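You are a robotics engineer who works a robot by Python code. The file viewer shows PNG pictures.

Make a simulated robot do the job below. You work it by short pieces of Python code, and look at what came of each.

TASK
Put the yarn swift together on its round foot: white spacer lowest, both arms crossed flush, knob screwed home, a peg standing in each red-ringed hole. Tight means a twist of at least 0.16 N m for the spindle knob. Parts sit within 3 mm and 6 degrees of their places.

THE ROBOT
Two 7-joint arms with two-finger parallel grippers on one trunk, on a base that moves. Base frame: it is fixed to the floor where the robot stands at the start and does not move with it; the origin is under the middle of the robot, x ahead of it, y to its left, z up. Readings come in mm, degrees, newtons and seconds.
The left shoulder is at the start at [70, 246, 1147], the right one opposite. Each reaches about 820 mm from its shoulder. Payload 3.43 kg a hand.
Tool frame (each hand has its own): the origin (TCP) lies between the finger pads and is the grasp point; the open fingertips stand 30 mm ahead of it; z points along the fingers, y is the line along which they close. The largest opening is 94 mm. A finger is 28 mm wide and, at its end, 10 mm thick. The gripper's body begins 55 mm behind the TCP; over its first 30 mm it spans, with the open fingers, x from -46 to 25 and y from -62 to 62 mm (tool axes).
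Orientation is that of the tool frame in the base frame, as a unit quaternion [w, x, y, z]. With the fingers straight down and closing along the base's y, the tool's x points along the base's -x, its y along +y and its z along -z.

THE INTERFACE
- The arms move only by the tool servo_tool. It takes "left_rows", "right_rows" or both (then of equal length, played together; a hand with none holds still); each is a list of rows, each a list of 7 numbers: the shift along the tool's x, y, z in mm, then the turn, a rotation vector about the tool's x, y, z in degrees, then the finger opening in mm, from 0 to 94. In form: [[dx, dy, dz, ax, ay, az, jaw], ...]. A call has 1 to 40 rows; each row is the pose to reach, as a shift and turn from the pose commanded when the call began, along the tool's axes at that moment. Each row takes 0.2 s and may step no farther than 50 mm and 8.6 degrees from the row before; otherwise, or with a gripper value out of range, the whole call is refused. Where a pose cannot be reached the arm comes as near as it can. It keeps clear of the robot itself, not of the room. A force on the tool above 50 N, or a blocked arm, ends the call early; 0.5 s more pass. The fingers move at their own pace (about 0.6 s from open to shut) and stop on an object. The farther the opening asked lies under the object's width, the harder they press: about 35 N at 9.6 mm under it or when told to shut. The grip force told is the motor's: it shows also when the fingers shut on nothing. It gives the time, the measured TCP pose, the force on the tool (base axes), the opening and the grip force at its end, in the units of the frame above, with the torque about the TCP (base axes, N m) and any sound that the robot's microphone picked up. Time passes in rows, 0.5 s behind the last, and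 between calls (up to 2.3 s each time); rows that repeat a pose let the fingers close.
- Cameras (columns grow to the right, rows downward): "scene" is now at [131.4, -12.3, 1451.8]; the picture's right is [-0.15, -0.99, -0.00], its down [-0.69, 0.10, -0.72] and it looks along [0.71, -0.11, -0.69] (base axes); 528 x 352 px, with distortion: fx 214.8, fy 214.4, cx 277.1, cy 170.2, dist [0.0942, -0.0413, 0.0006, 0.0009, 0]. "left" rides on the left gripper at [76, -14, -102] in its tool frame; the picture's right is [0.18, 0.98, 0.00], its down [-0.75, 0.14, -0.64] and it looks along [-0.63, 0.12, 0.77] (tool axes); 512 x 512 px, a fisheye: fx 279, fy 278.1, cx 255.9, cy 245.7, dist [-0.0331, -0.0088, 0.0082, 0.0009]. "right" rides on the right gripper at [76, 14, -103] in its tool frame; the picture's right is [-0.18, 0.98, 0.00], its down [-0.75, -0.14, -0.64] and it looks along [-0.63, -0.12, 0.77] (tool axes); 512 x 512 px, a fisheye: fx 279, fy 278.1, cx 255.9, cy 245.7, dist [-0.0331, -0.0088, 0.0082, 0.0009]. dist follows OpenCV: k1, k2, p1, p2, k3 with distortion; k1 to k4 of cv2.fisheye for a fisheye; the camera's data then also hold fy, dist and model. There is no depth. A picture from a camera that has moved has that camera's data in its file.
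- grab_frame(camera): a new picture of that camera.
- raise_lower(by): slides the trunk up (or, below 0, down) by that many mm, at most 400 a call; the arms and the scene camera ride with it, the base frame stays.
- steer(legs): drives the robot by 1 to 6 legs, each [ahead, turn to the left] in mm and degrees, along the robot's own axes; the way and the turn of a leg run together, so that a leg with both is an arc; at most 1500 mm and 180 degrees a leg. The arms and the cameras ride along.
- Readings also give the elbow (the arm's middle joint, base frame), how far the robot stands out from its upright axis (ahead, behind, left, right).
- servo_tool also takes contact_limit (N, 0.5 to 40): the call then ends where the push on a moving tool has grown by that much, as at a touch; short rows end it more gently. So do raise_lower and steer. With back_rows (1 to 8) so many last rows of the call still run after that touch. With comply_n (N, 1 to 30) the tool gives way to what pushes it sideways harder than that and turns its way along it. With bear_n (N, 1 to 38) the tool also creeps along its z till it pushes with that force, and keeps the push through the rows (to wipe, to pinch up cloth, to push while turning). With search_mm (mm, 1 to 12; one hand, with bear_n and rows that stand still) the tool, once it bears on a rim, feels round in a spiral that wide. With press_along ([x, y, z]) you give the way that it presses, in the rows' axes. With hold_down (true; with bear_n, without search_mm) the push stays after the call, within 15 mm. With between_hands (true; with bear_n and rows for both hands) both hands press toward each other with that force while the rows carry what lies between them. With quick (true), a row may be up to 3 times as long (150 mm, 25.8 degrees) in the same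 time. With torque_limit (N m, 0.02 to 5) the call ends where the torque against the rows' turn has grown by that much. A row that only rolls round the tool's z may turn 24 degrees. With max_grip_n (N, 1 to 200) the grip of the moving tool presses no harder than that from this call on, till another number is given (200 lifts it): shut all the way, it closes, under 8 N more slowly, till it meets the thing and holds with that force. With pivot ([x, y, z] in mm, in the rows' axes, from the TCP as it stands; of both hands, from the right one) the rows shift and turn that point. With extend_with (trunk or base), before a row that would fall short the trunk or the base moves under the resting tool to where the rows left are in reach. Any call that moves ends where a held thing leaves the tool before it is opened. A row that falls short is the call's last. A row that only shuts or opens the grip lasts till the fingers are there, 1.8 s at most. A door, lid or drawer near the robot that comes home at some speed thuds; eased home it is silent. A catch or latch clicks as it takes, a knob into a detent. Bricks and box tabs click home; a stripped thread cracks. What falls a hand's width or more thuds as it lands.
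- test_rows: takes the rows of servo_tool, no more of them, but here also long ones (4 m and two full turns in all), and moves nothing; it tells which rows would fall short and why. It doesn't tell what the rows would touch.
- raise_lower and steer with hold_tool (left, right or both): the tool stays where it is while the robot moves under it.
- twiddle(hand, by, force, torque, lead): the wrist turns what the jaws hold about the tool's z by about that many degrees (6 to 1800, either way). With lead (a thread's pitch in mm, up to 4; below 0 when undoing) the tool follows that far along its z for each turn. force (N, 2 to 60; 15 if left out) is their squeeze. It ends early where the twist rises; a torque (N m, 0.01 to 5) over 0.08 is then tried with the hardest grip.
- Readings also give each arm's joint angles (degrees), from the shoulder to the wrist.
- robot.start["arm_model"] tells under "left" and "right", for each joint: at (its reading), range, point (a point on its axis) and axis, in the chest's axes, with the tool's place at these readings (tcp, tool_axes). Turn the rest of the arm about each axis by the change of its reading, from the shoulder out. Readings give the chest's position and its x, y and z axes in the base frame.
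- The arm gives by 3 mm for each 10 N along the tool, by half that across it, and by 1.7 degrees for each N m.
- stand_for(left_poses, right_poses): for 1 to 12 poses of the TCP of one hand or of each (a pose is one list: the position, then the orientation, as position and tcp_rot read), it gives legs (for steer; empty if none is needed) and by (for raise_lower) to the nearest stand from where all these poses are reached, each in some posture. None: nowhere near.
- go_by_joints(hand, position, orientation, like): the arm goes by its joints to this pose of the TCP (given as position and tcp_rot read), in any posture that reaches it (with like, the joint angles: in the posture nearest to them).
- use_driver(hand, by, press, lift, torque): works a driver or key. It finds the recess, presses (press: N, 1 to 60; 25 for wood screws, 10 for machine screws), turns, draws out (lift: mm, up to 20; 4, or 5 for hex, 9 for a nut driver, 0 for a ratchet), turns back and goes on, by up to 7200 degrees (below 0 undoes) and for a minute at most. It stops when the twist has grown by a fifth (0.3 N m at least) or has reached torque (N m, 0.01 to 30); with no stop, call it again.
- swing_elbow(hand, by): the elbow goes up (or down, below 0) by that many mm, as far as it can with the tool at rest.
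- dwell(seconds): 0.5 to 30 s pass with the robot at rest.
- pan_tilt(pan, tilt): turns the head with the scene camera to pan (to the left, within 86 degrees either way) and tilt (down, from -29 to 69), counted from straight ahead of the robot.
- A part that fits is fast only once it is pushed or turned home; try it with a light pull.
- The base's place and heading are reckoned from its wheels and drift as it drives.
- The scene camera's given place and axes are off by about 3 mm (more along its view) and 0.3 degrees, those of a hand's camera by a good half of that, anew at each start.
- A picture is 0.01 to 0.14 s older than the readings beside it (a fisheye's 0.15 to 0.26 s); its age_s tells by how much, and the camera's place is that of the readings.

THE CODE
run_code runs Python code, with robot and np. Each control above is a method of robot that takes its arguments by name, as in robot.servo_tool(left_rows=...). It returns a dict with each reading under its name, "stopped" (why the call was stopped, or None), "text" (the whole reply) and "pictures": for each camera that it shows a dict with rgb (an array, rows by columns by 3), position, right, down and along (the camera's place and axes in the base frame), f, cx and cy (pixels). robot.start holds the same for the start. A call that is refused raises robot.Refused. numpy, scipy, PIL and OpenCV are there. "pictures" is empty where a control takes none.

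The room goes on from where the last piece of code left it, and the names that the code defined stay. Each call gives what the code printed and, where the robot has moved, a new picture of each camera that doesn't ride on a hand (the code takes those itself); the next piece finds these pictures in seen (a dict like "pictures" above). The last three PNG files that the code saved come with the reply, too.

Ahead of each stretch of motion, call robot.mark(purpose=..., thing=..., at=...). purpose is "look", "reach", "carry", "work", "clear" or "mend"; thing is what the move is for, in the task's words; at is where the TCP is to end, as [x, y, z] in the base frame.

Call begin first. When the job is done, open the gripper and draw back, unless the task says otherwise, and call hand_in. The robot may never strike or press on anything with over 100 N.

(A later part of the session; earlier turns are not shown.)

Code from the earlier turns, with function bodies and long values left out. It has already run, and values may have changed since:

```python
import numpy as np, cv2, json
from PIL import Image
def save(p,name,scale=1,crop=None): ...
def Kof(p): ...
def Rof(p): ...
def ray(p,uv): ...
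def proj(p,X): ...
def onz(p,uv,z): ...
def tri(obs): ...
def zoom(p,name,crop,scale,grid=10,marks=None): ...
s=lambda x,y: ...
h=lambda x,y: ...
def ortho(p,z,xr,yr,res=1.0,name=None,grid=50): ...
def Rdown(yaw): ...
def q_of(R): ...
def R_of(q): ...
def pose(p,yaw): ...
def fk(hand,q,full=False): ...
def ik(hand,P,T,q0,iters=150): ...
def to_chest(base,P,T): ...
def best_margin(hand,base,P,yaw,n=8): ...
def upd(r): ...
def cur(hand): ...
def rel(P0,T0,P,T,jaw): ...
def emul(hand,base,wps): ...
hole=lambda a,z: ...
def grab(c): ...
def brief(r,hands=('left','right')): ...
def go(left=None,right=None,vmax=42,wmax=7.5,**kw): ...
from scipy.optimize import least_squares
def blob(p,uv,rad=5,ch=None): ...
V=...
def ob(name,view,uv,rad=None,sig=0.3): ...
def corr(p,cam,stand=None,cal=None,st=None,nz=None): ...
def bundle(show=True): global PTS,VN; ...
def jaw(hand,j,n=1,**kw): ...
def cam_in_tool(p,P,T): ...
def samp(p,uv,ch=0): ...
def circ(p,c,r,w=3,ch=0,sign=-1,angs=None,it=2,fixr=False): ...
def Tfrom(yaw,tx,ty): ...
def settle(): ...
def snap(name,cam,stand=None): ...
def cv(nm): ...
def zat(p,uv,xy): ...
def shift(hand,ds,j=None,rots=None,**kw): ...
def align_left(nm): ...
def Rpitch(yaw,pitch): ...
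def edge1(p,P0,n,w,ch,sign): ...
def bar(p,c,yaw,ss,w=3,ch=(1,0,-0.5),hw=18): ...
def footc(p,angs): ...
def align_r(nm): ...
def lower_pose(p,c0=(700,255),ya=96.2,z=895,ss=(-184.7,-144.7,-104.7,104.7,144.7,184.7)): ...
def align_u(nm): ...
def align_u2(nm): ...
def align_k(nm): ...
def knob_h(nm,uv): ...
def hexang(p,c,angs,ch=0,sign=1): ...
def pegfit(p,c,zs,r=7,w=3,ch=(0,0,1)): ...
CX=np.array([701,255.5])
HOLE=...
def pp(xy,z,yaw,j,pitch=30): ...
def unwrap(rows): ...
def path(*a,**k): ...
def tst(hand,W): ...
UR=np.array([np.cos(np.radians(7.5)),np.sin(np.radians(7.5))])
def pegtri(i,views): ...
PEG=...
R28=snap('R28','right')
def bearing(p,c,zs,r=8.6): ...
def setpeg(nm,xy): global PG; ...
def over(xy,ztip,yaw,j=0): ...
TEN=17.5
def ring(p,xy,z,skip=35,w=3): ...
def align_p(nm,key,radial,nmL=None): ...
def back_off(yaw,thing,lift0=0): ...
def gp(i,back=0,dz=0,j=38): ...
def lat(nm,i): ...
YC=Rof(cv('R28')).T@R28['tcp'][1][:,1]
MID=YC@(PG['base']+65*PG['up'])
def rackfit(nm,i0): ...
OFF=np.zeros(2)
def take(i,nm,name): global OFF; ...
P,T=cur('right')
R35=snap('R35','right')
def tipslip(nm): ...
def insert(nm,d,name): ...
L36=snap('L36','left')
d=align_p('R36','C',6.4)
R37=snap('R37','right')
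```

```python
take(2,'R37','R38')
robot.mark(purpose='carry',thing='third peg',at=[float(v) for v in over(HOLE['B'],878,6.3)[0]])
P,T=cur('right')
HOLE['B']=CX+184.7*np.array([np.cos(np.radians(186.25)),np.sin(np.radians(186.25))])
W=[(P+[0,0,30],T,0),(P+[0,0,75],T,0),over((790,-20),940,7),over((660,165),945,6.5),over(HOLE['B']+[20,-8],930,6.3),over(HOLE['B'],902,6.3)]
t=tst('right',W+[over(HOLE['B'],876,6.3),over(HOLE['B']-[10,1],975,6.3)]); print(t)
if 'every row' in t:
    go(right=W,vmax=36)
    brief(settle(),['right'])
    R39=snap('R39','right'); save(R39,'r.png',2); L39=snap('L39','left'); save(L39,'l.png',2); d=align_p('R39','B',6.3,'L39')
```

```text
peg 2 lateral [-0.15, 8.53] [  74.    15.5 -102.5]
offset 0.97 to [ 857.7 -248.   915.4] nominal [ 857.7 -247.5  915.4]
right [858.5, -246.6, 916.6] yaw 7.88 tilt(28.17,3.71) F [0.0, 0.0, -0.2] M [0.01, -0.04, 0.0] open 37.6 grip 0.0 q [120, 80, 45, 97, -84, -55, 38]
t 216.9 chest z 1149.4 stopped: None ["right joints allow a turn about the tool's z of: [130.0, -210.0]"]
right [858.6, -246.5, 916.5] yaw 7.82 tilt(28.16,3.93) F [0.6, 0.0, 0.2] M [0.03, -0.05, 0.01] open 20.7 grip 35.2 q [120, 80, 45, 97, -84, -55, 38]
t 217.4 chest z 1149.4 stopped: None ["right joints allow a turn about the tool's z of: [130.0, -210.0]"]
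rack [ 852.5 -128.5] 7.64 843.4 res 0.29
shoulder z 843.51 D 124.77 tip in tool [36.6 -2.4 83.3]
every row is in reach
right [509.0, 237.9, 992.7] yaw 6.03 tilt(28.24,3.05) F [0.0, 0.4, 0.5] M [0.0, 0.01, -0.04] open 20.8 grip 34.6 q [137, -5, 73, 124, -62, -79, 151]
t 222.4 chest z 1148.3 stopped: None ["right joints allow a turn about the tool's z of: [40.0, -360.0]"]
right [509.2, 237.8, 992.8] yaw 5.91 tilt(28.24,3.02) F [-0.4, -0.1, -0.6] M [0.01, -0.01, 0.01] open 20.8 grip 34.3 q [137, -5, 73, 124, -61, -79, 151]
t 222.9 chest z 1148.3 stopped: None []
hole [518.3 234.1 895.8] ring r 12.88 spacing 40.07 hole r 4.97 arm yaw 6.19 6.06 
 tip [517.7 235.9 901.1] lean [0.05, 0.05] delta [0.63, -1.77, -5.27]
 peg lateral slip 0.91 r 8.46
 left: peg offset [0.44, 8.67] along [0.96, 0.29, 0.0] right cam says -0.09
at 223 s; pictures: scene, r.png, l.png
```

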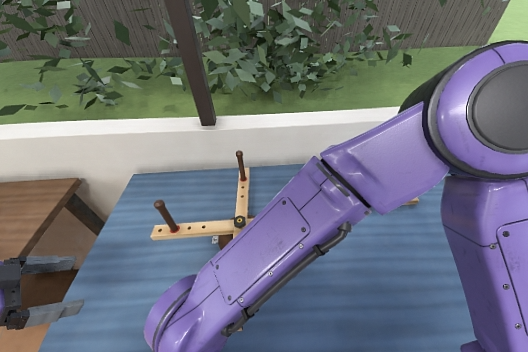

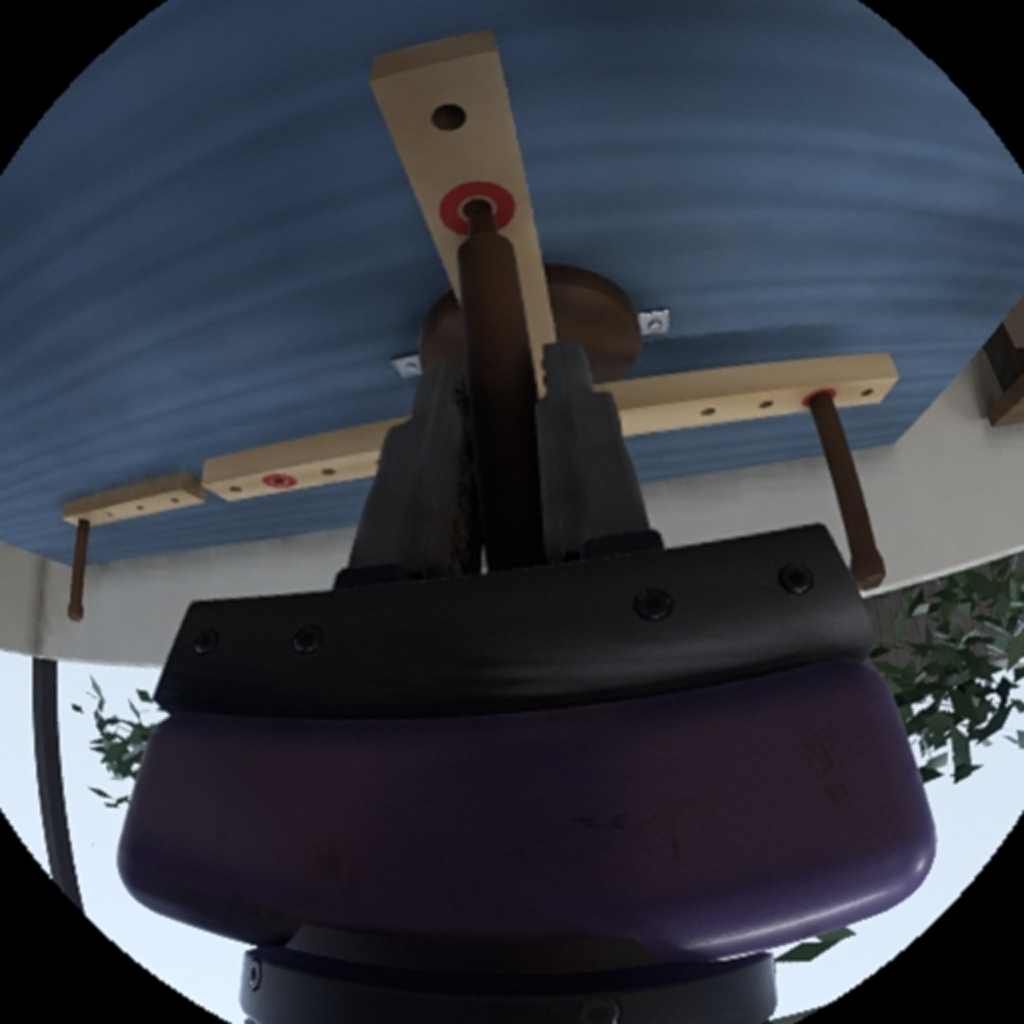

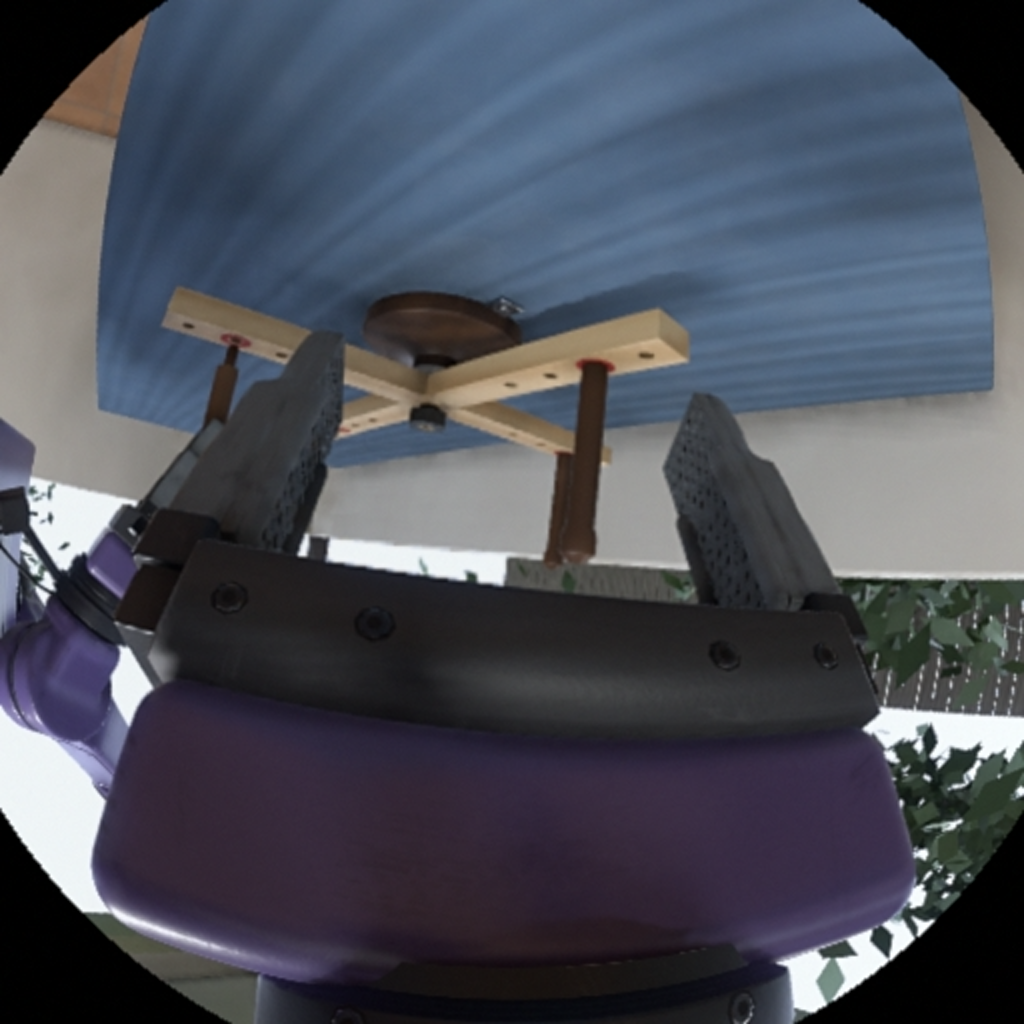

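```python
tipslip('R39')
gap=5.3
r=shift('right',[(0.2,-1.7,-z) for z in [1,gap-2,gap,gap+2,gap+5,gap+9,gap+13,gap+16,gap+18]],contact_limit=4)
brief(settle(),['right']); R40=snap('R40','right'); L40=snap('L40','left')
Image.fromarray(np.hstack([zoom(R40,None,(195,60,295,160),7),zoom(L40,None,(70,130,170,230),7)])).save('a.png')
d=align_p('R40','B',6.3)
```

```text
tip slip -0.76 lean 1.94
right [509.0, 236.4, 969.6] yaw 5.91 tilt(28.24,3.02) F [0.7, 0.7, -0.4] M [-0.03, 0.02, 0.01] open 20.8 grip 34.5 q [136, -7, 70, 125, -65, -76, 153]
t 225.1 chest z 1148.3 stopped: None ["right joints allow a turn about the tool's z of: [30.0, -360.0]"]
right [509.0, 236.4, 969.5] yaw 5.91 tilt(28.24,3.02) F [0.0, 0.4, -0.1] M [0.03, -0.02, -0.01] open 20.8 grip 35.0 q [136, -7, 70, 125, -65, -76, 153]
t 225.6 chest z 1148.3 stopped: None []
hole [516.8 235.1 895.7] ring r 12.96 spacing 40.24 hole r 5.02 arm yaw 6.23 6.14 
 tip [516.2 235.7 878.5] lean [0.05, -0.06] delta [0.61, -0.6, 17.2]
 peg lateral slip 0.57 r 8.75
at 226 s; pictures: scene, a.png
```

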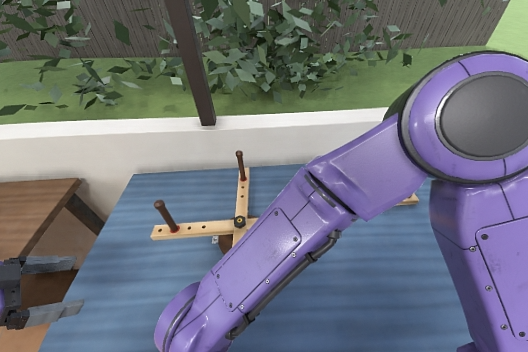

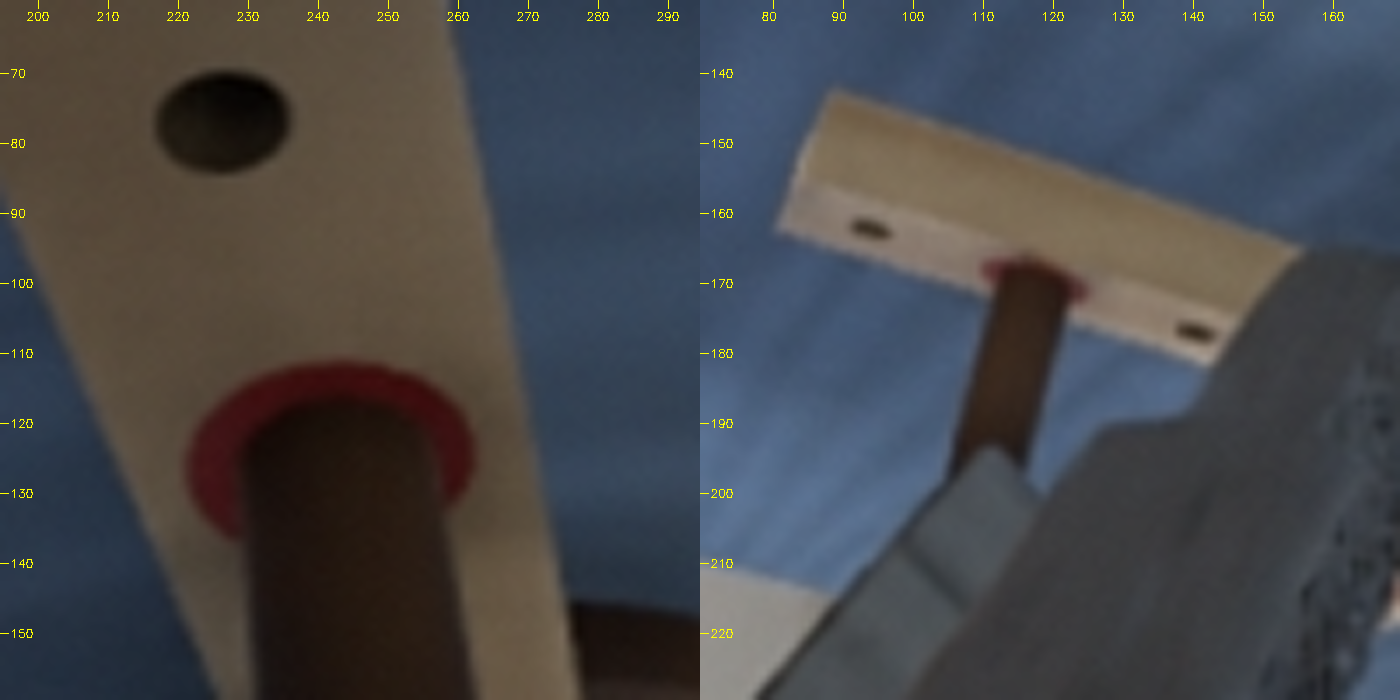

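```python
P,T=cur('right')
W=[((650,175,1085),Rpitch(7,30),38),((785,-40,1035),Rpitch(7,30),38),gp(3,40,35)]
t=tst('right',[(P+[-4,0,50],T,44),(P+[-4,0,106],T,44)]+W); print(t)
if 'every row' in t:
    robot.mark(purpose='clear',thing='third peg',at=[float(v) for v in P+[-4,0,106]])
    shift('right',[(0,0,0),(0,0,0),(-2,0,15),(-4,0,48),(-4,0,84),(-4,0,106)],j=44)
    robot.mark(purpose='reach',thing='fourth peg',at=[float(v) for v in gp(3)[0]])
    go(right=W)
    brief(settle(),['right'])
    R41=snap('R41','right'); save(R41,'r.png',2); lat('R41',3)
```

```text
every row is in reach
right [503.8, 235.8, 1076.3] yaw 5.91 tilt(28.24,3.02) F [-0.1, 0.8, 1.5] M [0.02, -0.02, -0.01] open 44.0 grip 0.1 q [143, 3, 81, 122, -47, -87, 144]
t 227.7 chest z 1147.9 stopped: None ["right joints allow a turn about the tool's z of: [50.0, -360.0]"]
right [828.8, -311.1, 948.9] yaw 7.80 tilt(28.46,4.06) F [-0.1, 0.0, -0.2] M [0.0, -0.01, 0.02] open 37.5 grip 0.0 q [123, 93, 53, 98, -79, -66, 28]
t 231.8 chest z 1147.8 stopped: None ["right joints allow a turn about the tool's z of: [140.0, -200.0]"]
right [828.8, -311.1, 949.0] yaw 7.67 tilt(28.47,4.03) F [-0.3, 1.0, 0.3] M [0.01, -0.01, 0.0] open 37.5 grip 0.1 q [123, 93, 53, 98, -79, -66, 28]
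t 232.3 chest z 1147.8 stopped: None []
peg 3 lateral [-0.48, 8.63] [  74.6   13.5 -102.5]
at 232 s; pictures: scene, r.png
```

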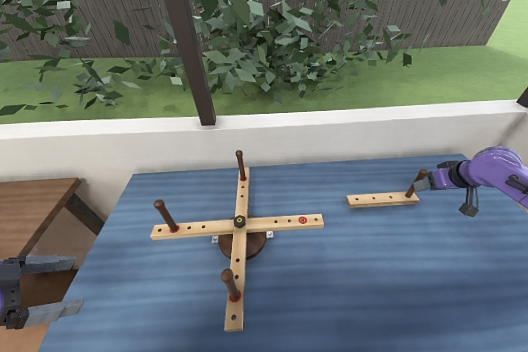

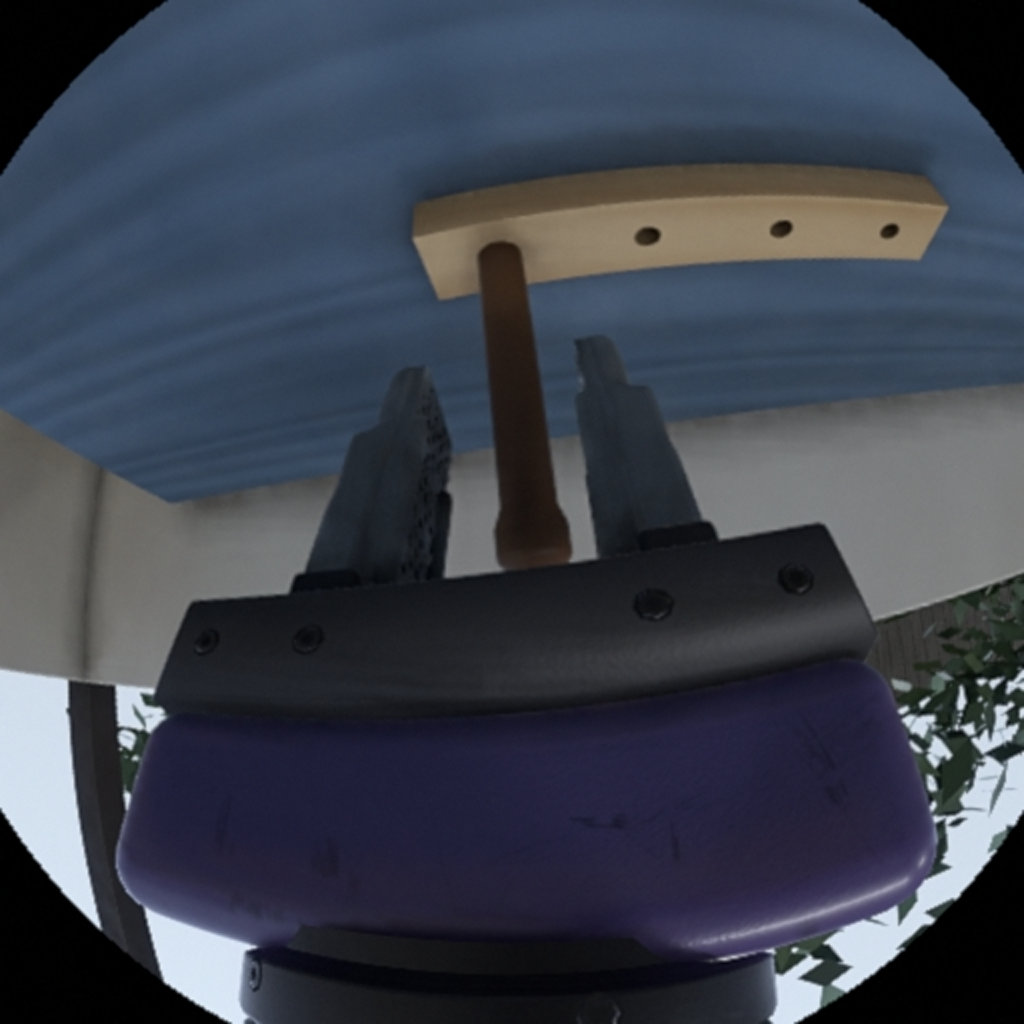

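```python
take(3,'R41','R42')
HOLE['A']=CX+184.7*np.array([np.cos(np.radians(276.25)),np.sin(np.radians(276.25))])
robot.mark(purpose='carry',thing='fourth peg',at=[float(v) for v in over(HOLE['A'],878,96.3)[0]])
P,T=cur('right')
W=[(P+[0,0,30],T,0),(P+[0,0,65],T,0),over((810,-130),935,48),over(HOLE['A']+[8,-22],928,92),over(HOLE['A'],903,96.3)]
t=tst('right',W+[over(HOLE['A'],876,96.3)]); print(t)
if 'every row' in t:
    go(right=W,vmax=36)
    brief(settle(),['right'])
    R43=snap('R43','right'); save(R43,'r.png',2); d=align_p('R43','A',96.3); tipslip('R43')
```

```text
peg 3 lateral [-0.48, 8.63] [  74.6   13.5 -102.5]
offset 0.25 to [ 865.8 -305.7  915.4] nominal [ 866.  -307.2  915.4]
right [864.7, -306.6, 916.0] yaw 7.36 tilt(28.51,3.25) F [0.7, 0.6, -0.2] M [0.03, 0.0, 0.02] open 37.5 grip 0.1 q [118, 82, 48, 90, -78, -54, 26]
t 233.6 chest z 1147.8 stopped: None ["right joints allow a turn about the tool's z of: [140.0, -190.0]"]
right [864.9, -306.6, 916.4] yaw 7.36 tilt(28.51,3.25) F [0.6, 0.2, 0.7] M [-0.02, -0.04, -0.01] open 20.7 grip 35.4 q [118, 82, 48, 90, -78, -54, 26]
t 234.2 chest z 1147.8 stopped: None ["right joints allow a turn about the tool's z of: [140.0, -190.0]"]
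rack [ 850.9 -128.3] 7.44 842.2 res 0.19
shoulder z 842.09 D 125.71 tip in tool [38.  -0.7 84.1]
every row is in reach
right [719.7, 62.4, 996.6] yaw 96.77 tilt(-2.92,28.81) F [-0.1, 0.1, -0.7] M [-0.02, 0.0, 0.0] open 20.7 grip 35.3 q [113, 59, 66, 112, -42, -68, -24]
t 238.0 chest z 1148.8 stopped: None ["right joints allow a turn about the tool's z of: [270.0, -160.0]"]
right [720.0, 62.4, 996.4] yaw 96.74 tilt(-2.99,28.60) F [0.5, 0.0, 0.3] M [-0.04, -0.01, -0.02] open 20.7 grip 35.1 q [113, 59, 66, 112, -42, -68, -24]
t 238.5 chest z 1148.8 stopped: None []
hole [720.4  72.4 895.1] ring r 12.84 spacing 39.99 hole r 4.97 arm yaw 96.33 96.31 
 tip [721.4  71.  903.7] lean [-0.02, -0.23] delta [-0.94, 1.43, -8.59]
 peg lateral slip 1.18 r 8.32
tip slip 0.43 lean -0.75
at 239 s; pictures: scene, r.png
```

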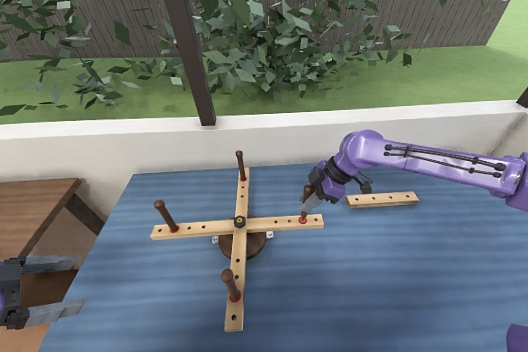

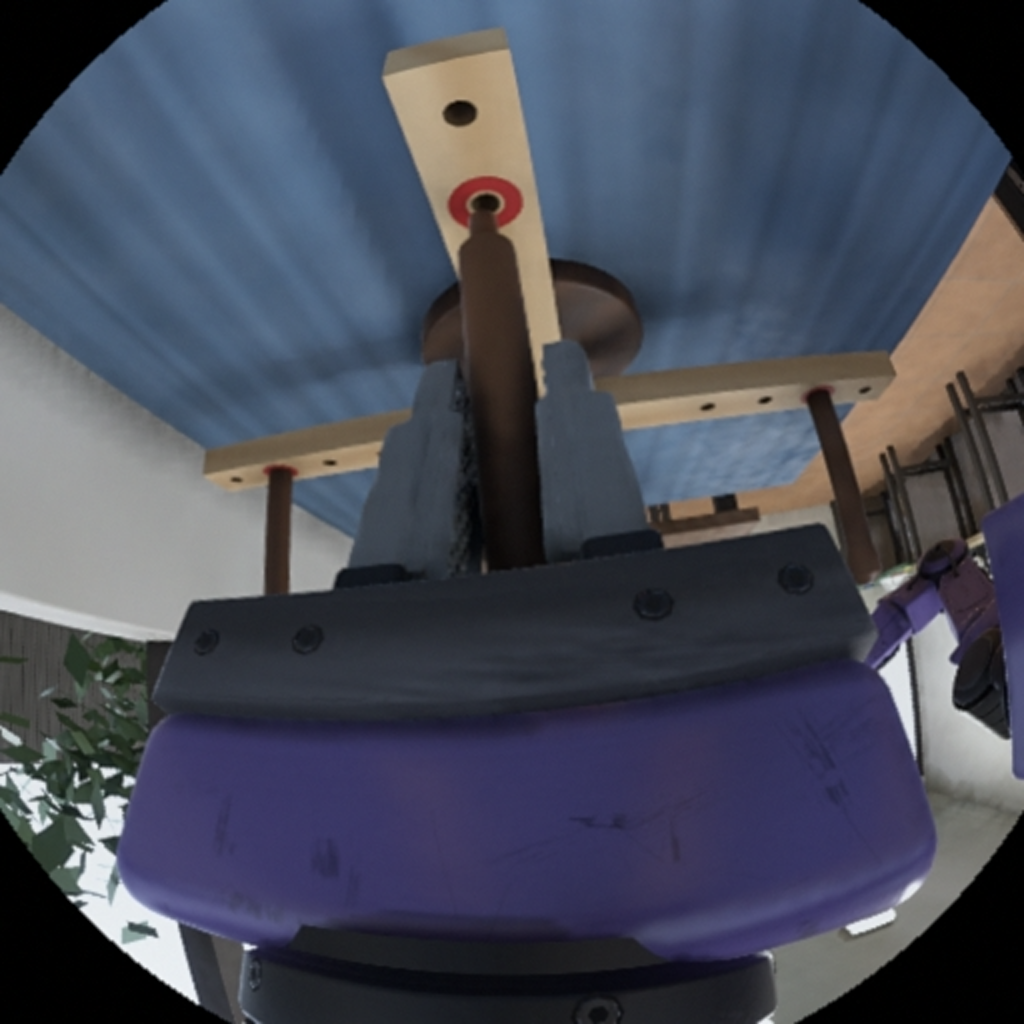

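```python
gap=8.6
r=shift('right',[(-0.9,0.9,-z) for z in [3,gap-2,gap,gap+2,gap+5,gap+9,gap+13,gap+16,gap+18]],contact_limit=4)
brief(settle(),['right']); R44=snap('R44','right')
zoom(R44,'a.png',(195,60,295,160),8)
d=align_p('R44','A',96.3)
```

```text
right [720.6, 63.3, 968.4] yaw 96.74 tilt(-2.99,28.60) F [-0.1, -0.1, 0.7] M [-0.01, -0.01, -0.03] open 20.7 grip 34.6 q [110, 58, 64, 112, -46, -64, -26]
t 240.8 chest z 1148.8 stopped: None ["right joints allow a turn about the tool's z of: [280.0, -150.0]"]
right [720.6, 63.3, 968.1] yaw 96.74 tilt(-2.99,28.60) F [0.1, 0.4, 0.2] M [0.0, 0.0, 0.02] open 20.7 grip 35.7 q [110, 58, 64, 112, -46, -64, -26]
t 241.3 chest z 1148.8 stopped: None []
hole [722.1  72.  893.8] ring r 12.96 spacing 40.26 hole r 4.99 arm yaw 96.34 96.24 
 tip [722.   71.7 876.2] lean [0.0, -0.14] delta [0.08, 0.24, 17.61]
 peg lateral slip 0.55 r 8.79
at 241 s; pictures: scene, a.png
```

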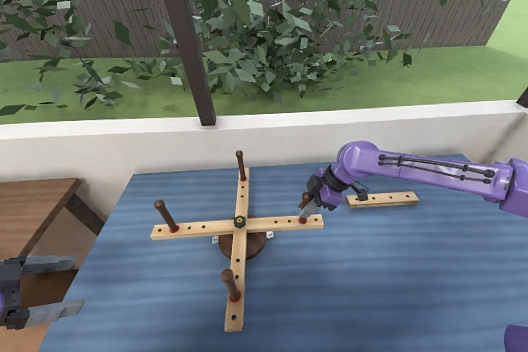

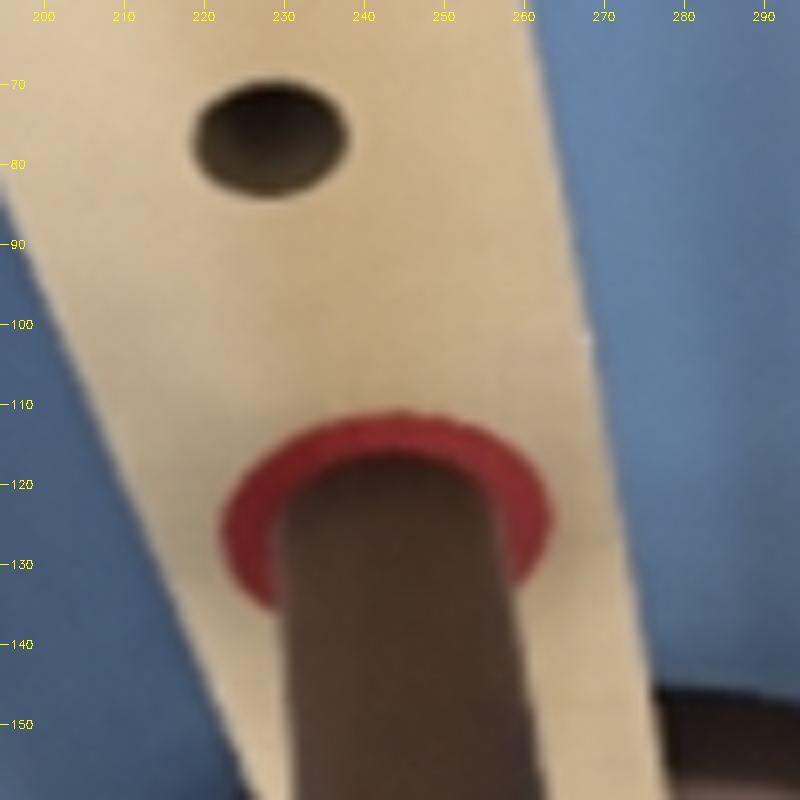

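```python
u=np.array([np.cos(np.radians(96.3)),np.sin(np.radians(96.3)),0]); Z=np.array([0,0,1.])
robot.mark(purpose='clear',thing='fourth peg',at=[float(v) for v in cur('right')[0]-150*u+80*Z])
shift('right',[0*u,0*u,-10*u+8*Z,-32*u+23*Z,-65*u+42*Z,-100*u+60*Z,-132*u+73*Z,-150*u+80*Z],j=[44,44,44,60,80,90,90,90])
brief(settle())
R45=snap('R45','right'); L45=snap('L45','left'); S45=snap('S45','scene')
zoom(R45,'r.png',(120,90,400,290),4,grid=20); zoom(L45,'l.png',(70,120,370,300),4,grid=20); zoom(S45,'s.png',(130,135,440,345),4,grid=20)
p=cv('R45')
for k in 'ABC':
    o,n,D=pegfit(p,HOLE[k],np.arange(910,985,5.),r=8.7,w=5); print(k,'lean',np.degrees(np.polyfit(np.arange(910,985,5.),o[:,0],1)[0]).round(1),np.median(o,axis=0))
o,n,D=pegfit(cv('L45'),HOLE['D'],np.arange(905,935,3.),r=8.7,w=5); print('D lean',np.degrees(np.polyfit(np.arange(905,935,3.),o[:,0],1)[0]).round(1))
```

```text
right [735.5, -86.7, 1049.6] yaw 96.61 tilt(-2.80,28.75) F [-0.9, 0.0, -0.6] M [0.02, 0.01, 0.03] open 90.0 grip 0.0 q [123, 78, 64, 107, -28, -93, -32]
t 243.7 chest z 1148.8 stopped: None ["right joints allow a turn about the tool's z of: [210.0, -140.0]"]
left [491.6, 544.1, 1010.4] yaw -48.15 tilt(25.52,-28.64) F [-0.8, -0.4, -0.4] M [-0.01, 0.01, -0.01] open 93.8 grip 0.1 q [139, 131, 59, 132, -41, -107, -11]
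right [735.6, -86.9, 1049.6] yaw 96.76 tilt(-2.92,28.67) F [-0.4, -0.3, -0.6] M [0.01, -0.02, 0.02] open 90.0 grip 0.0 q [123, 78, 64, 107, -28, -93, -32]
t 244.2 chest z 1148.8 stopped: None []
A lean 1.0 [-0.1  8.5]
B lean 1.1 [1.3 9.5]
C lean -1.3 [0.5 7.6]
D lean 0.0
at 244 s; pictures: scene, r.png, l.png, s.png
```

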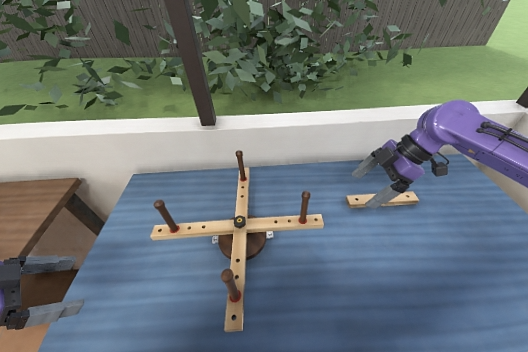

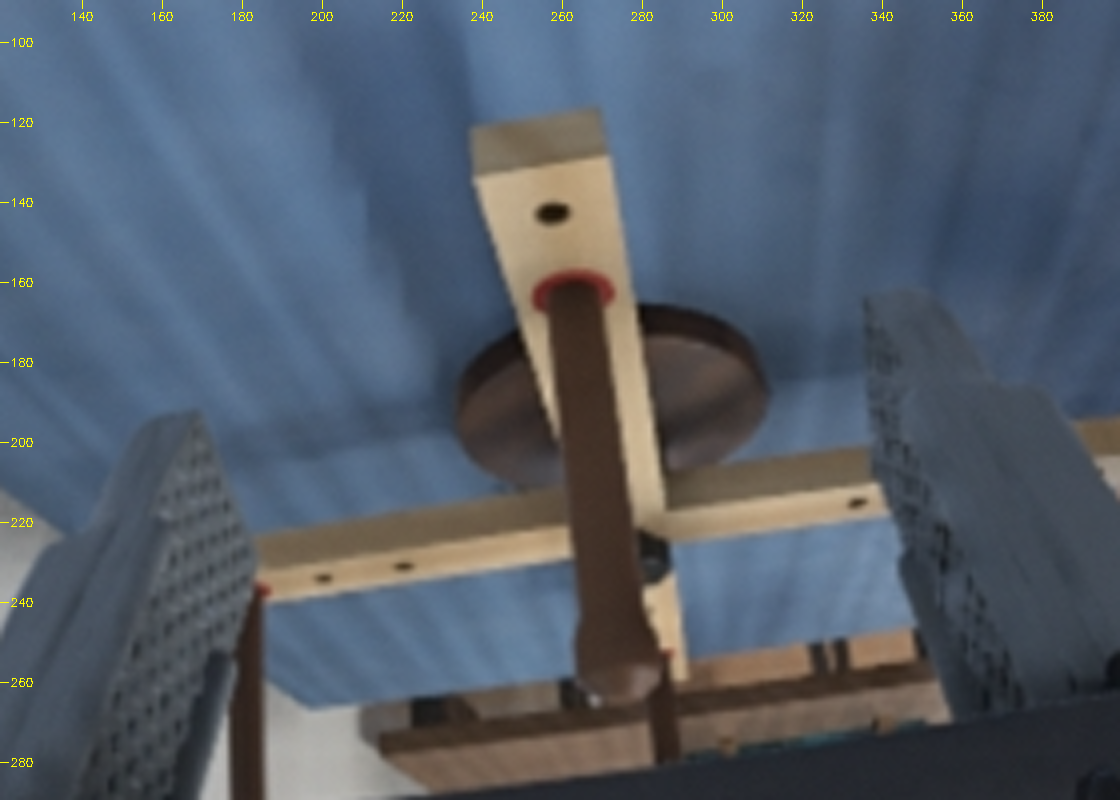

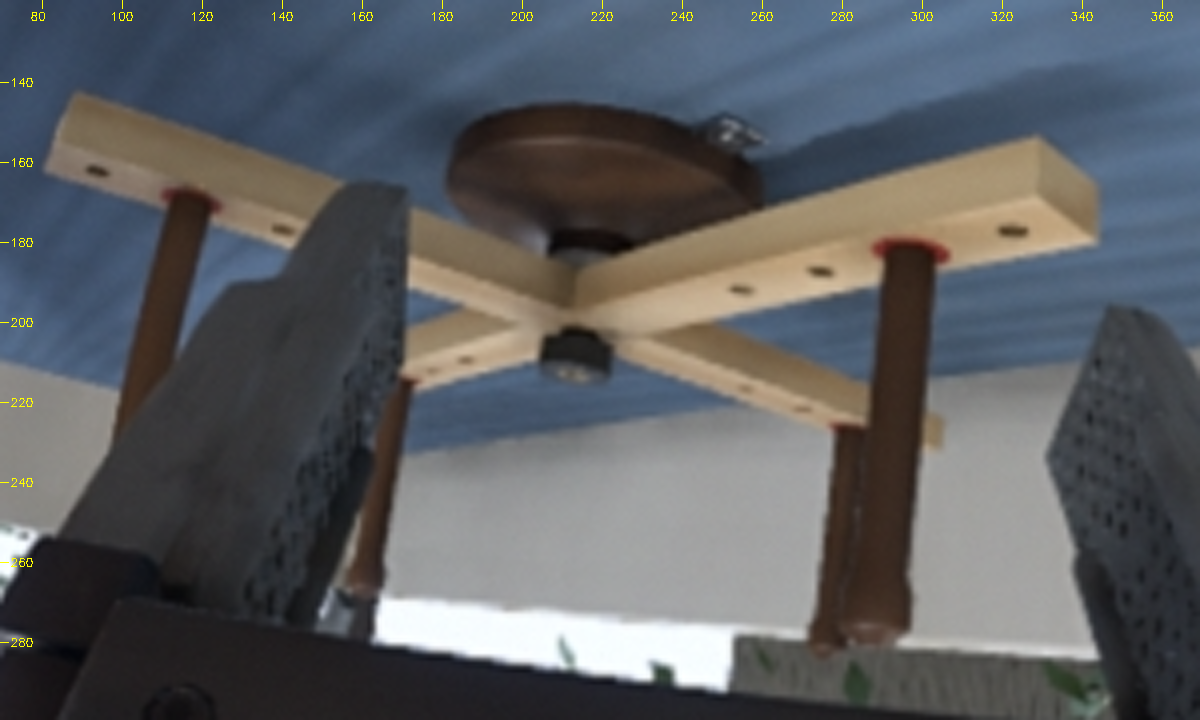

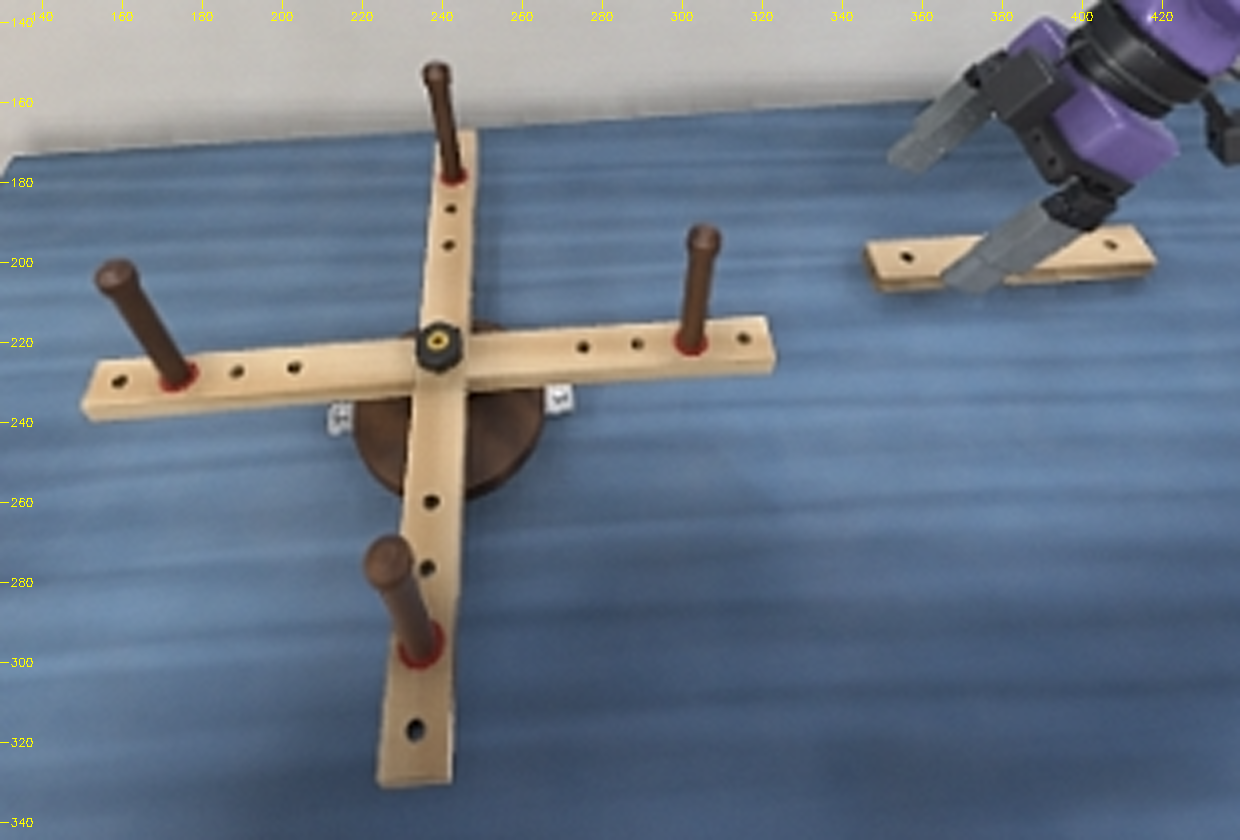

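Request:
hand_in()

```text
Handed in.
```

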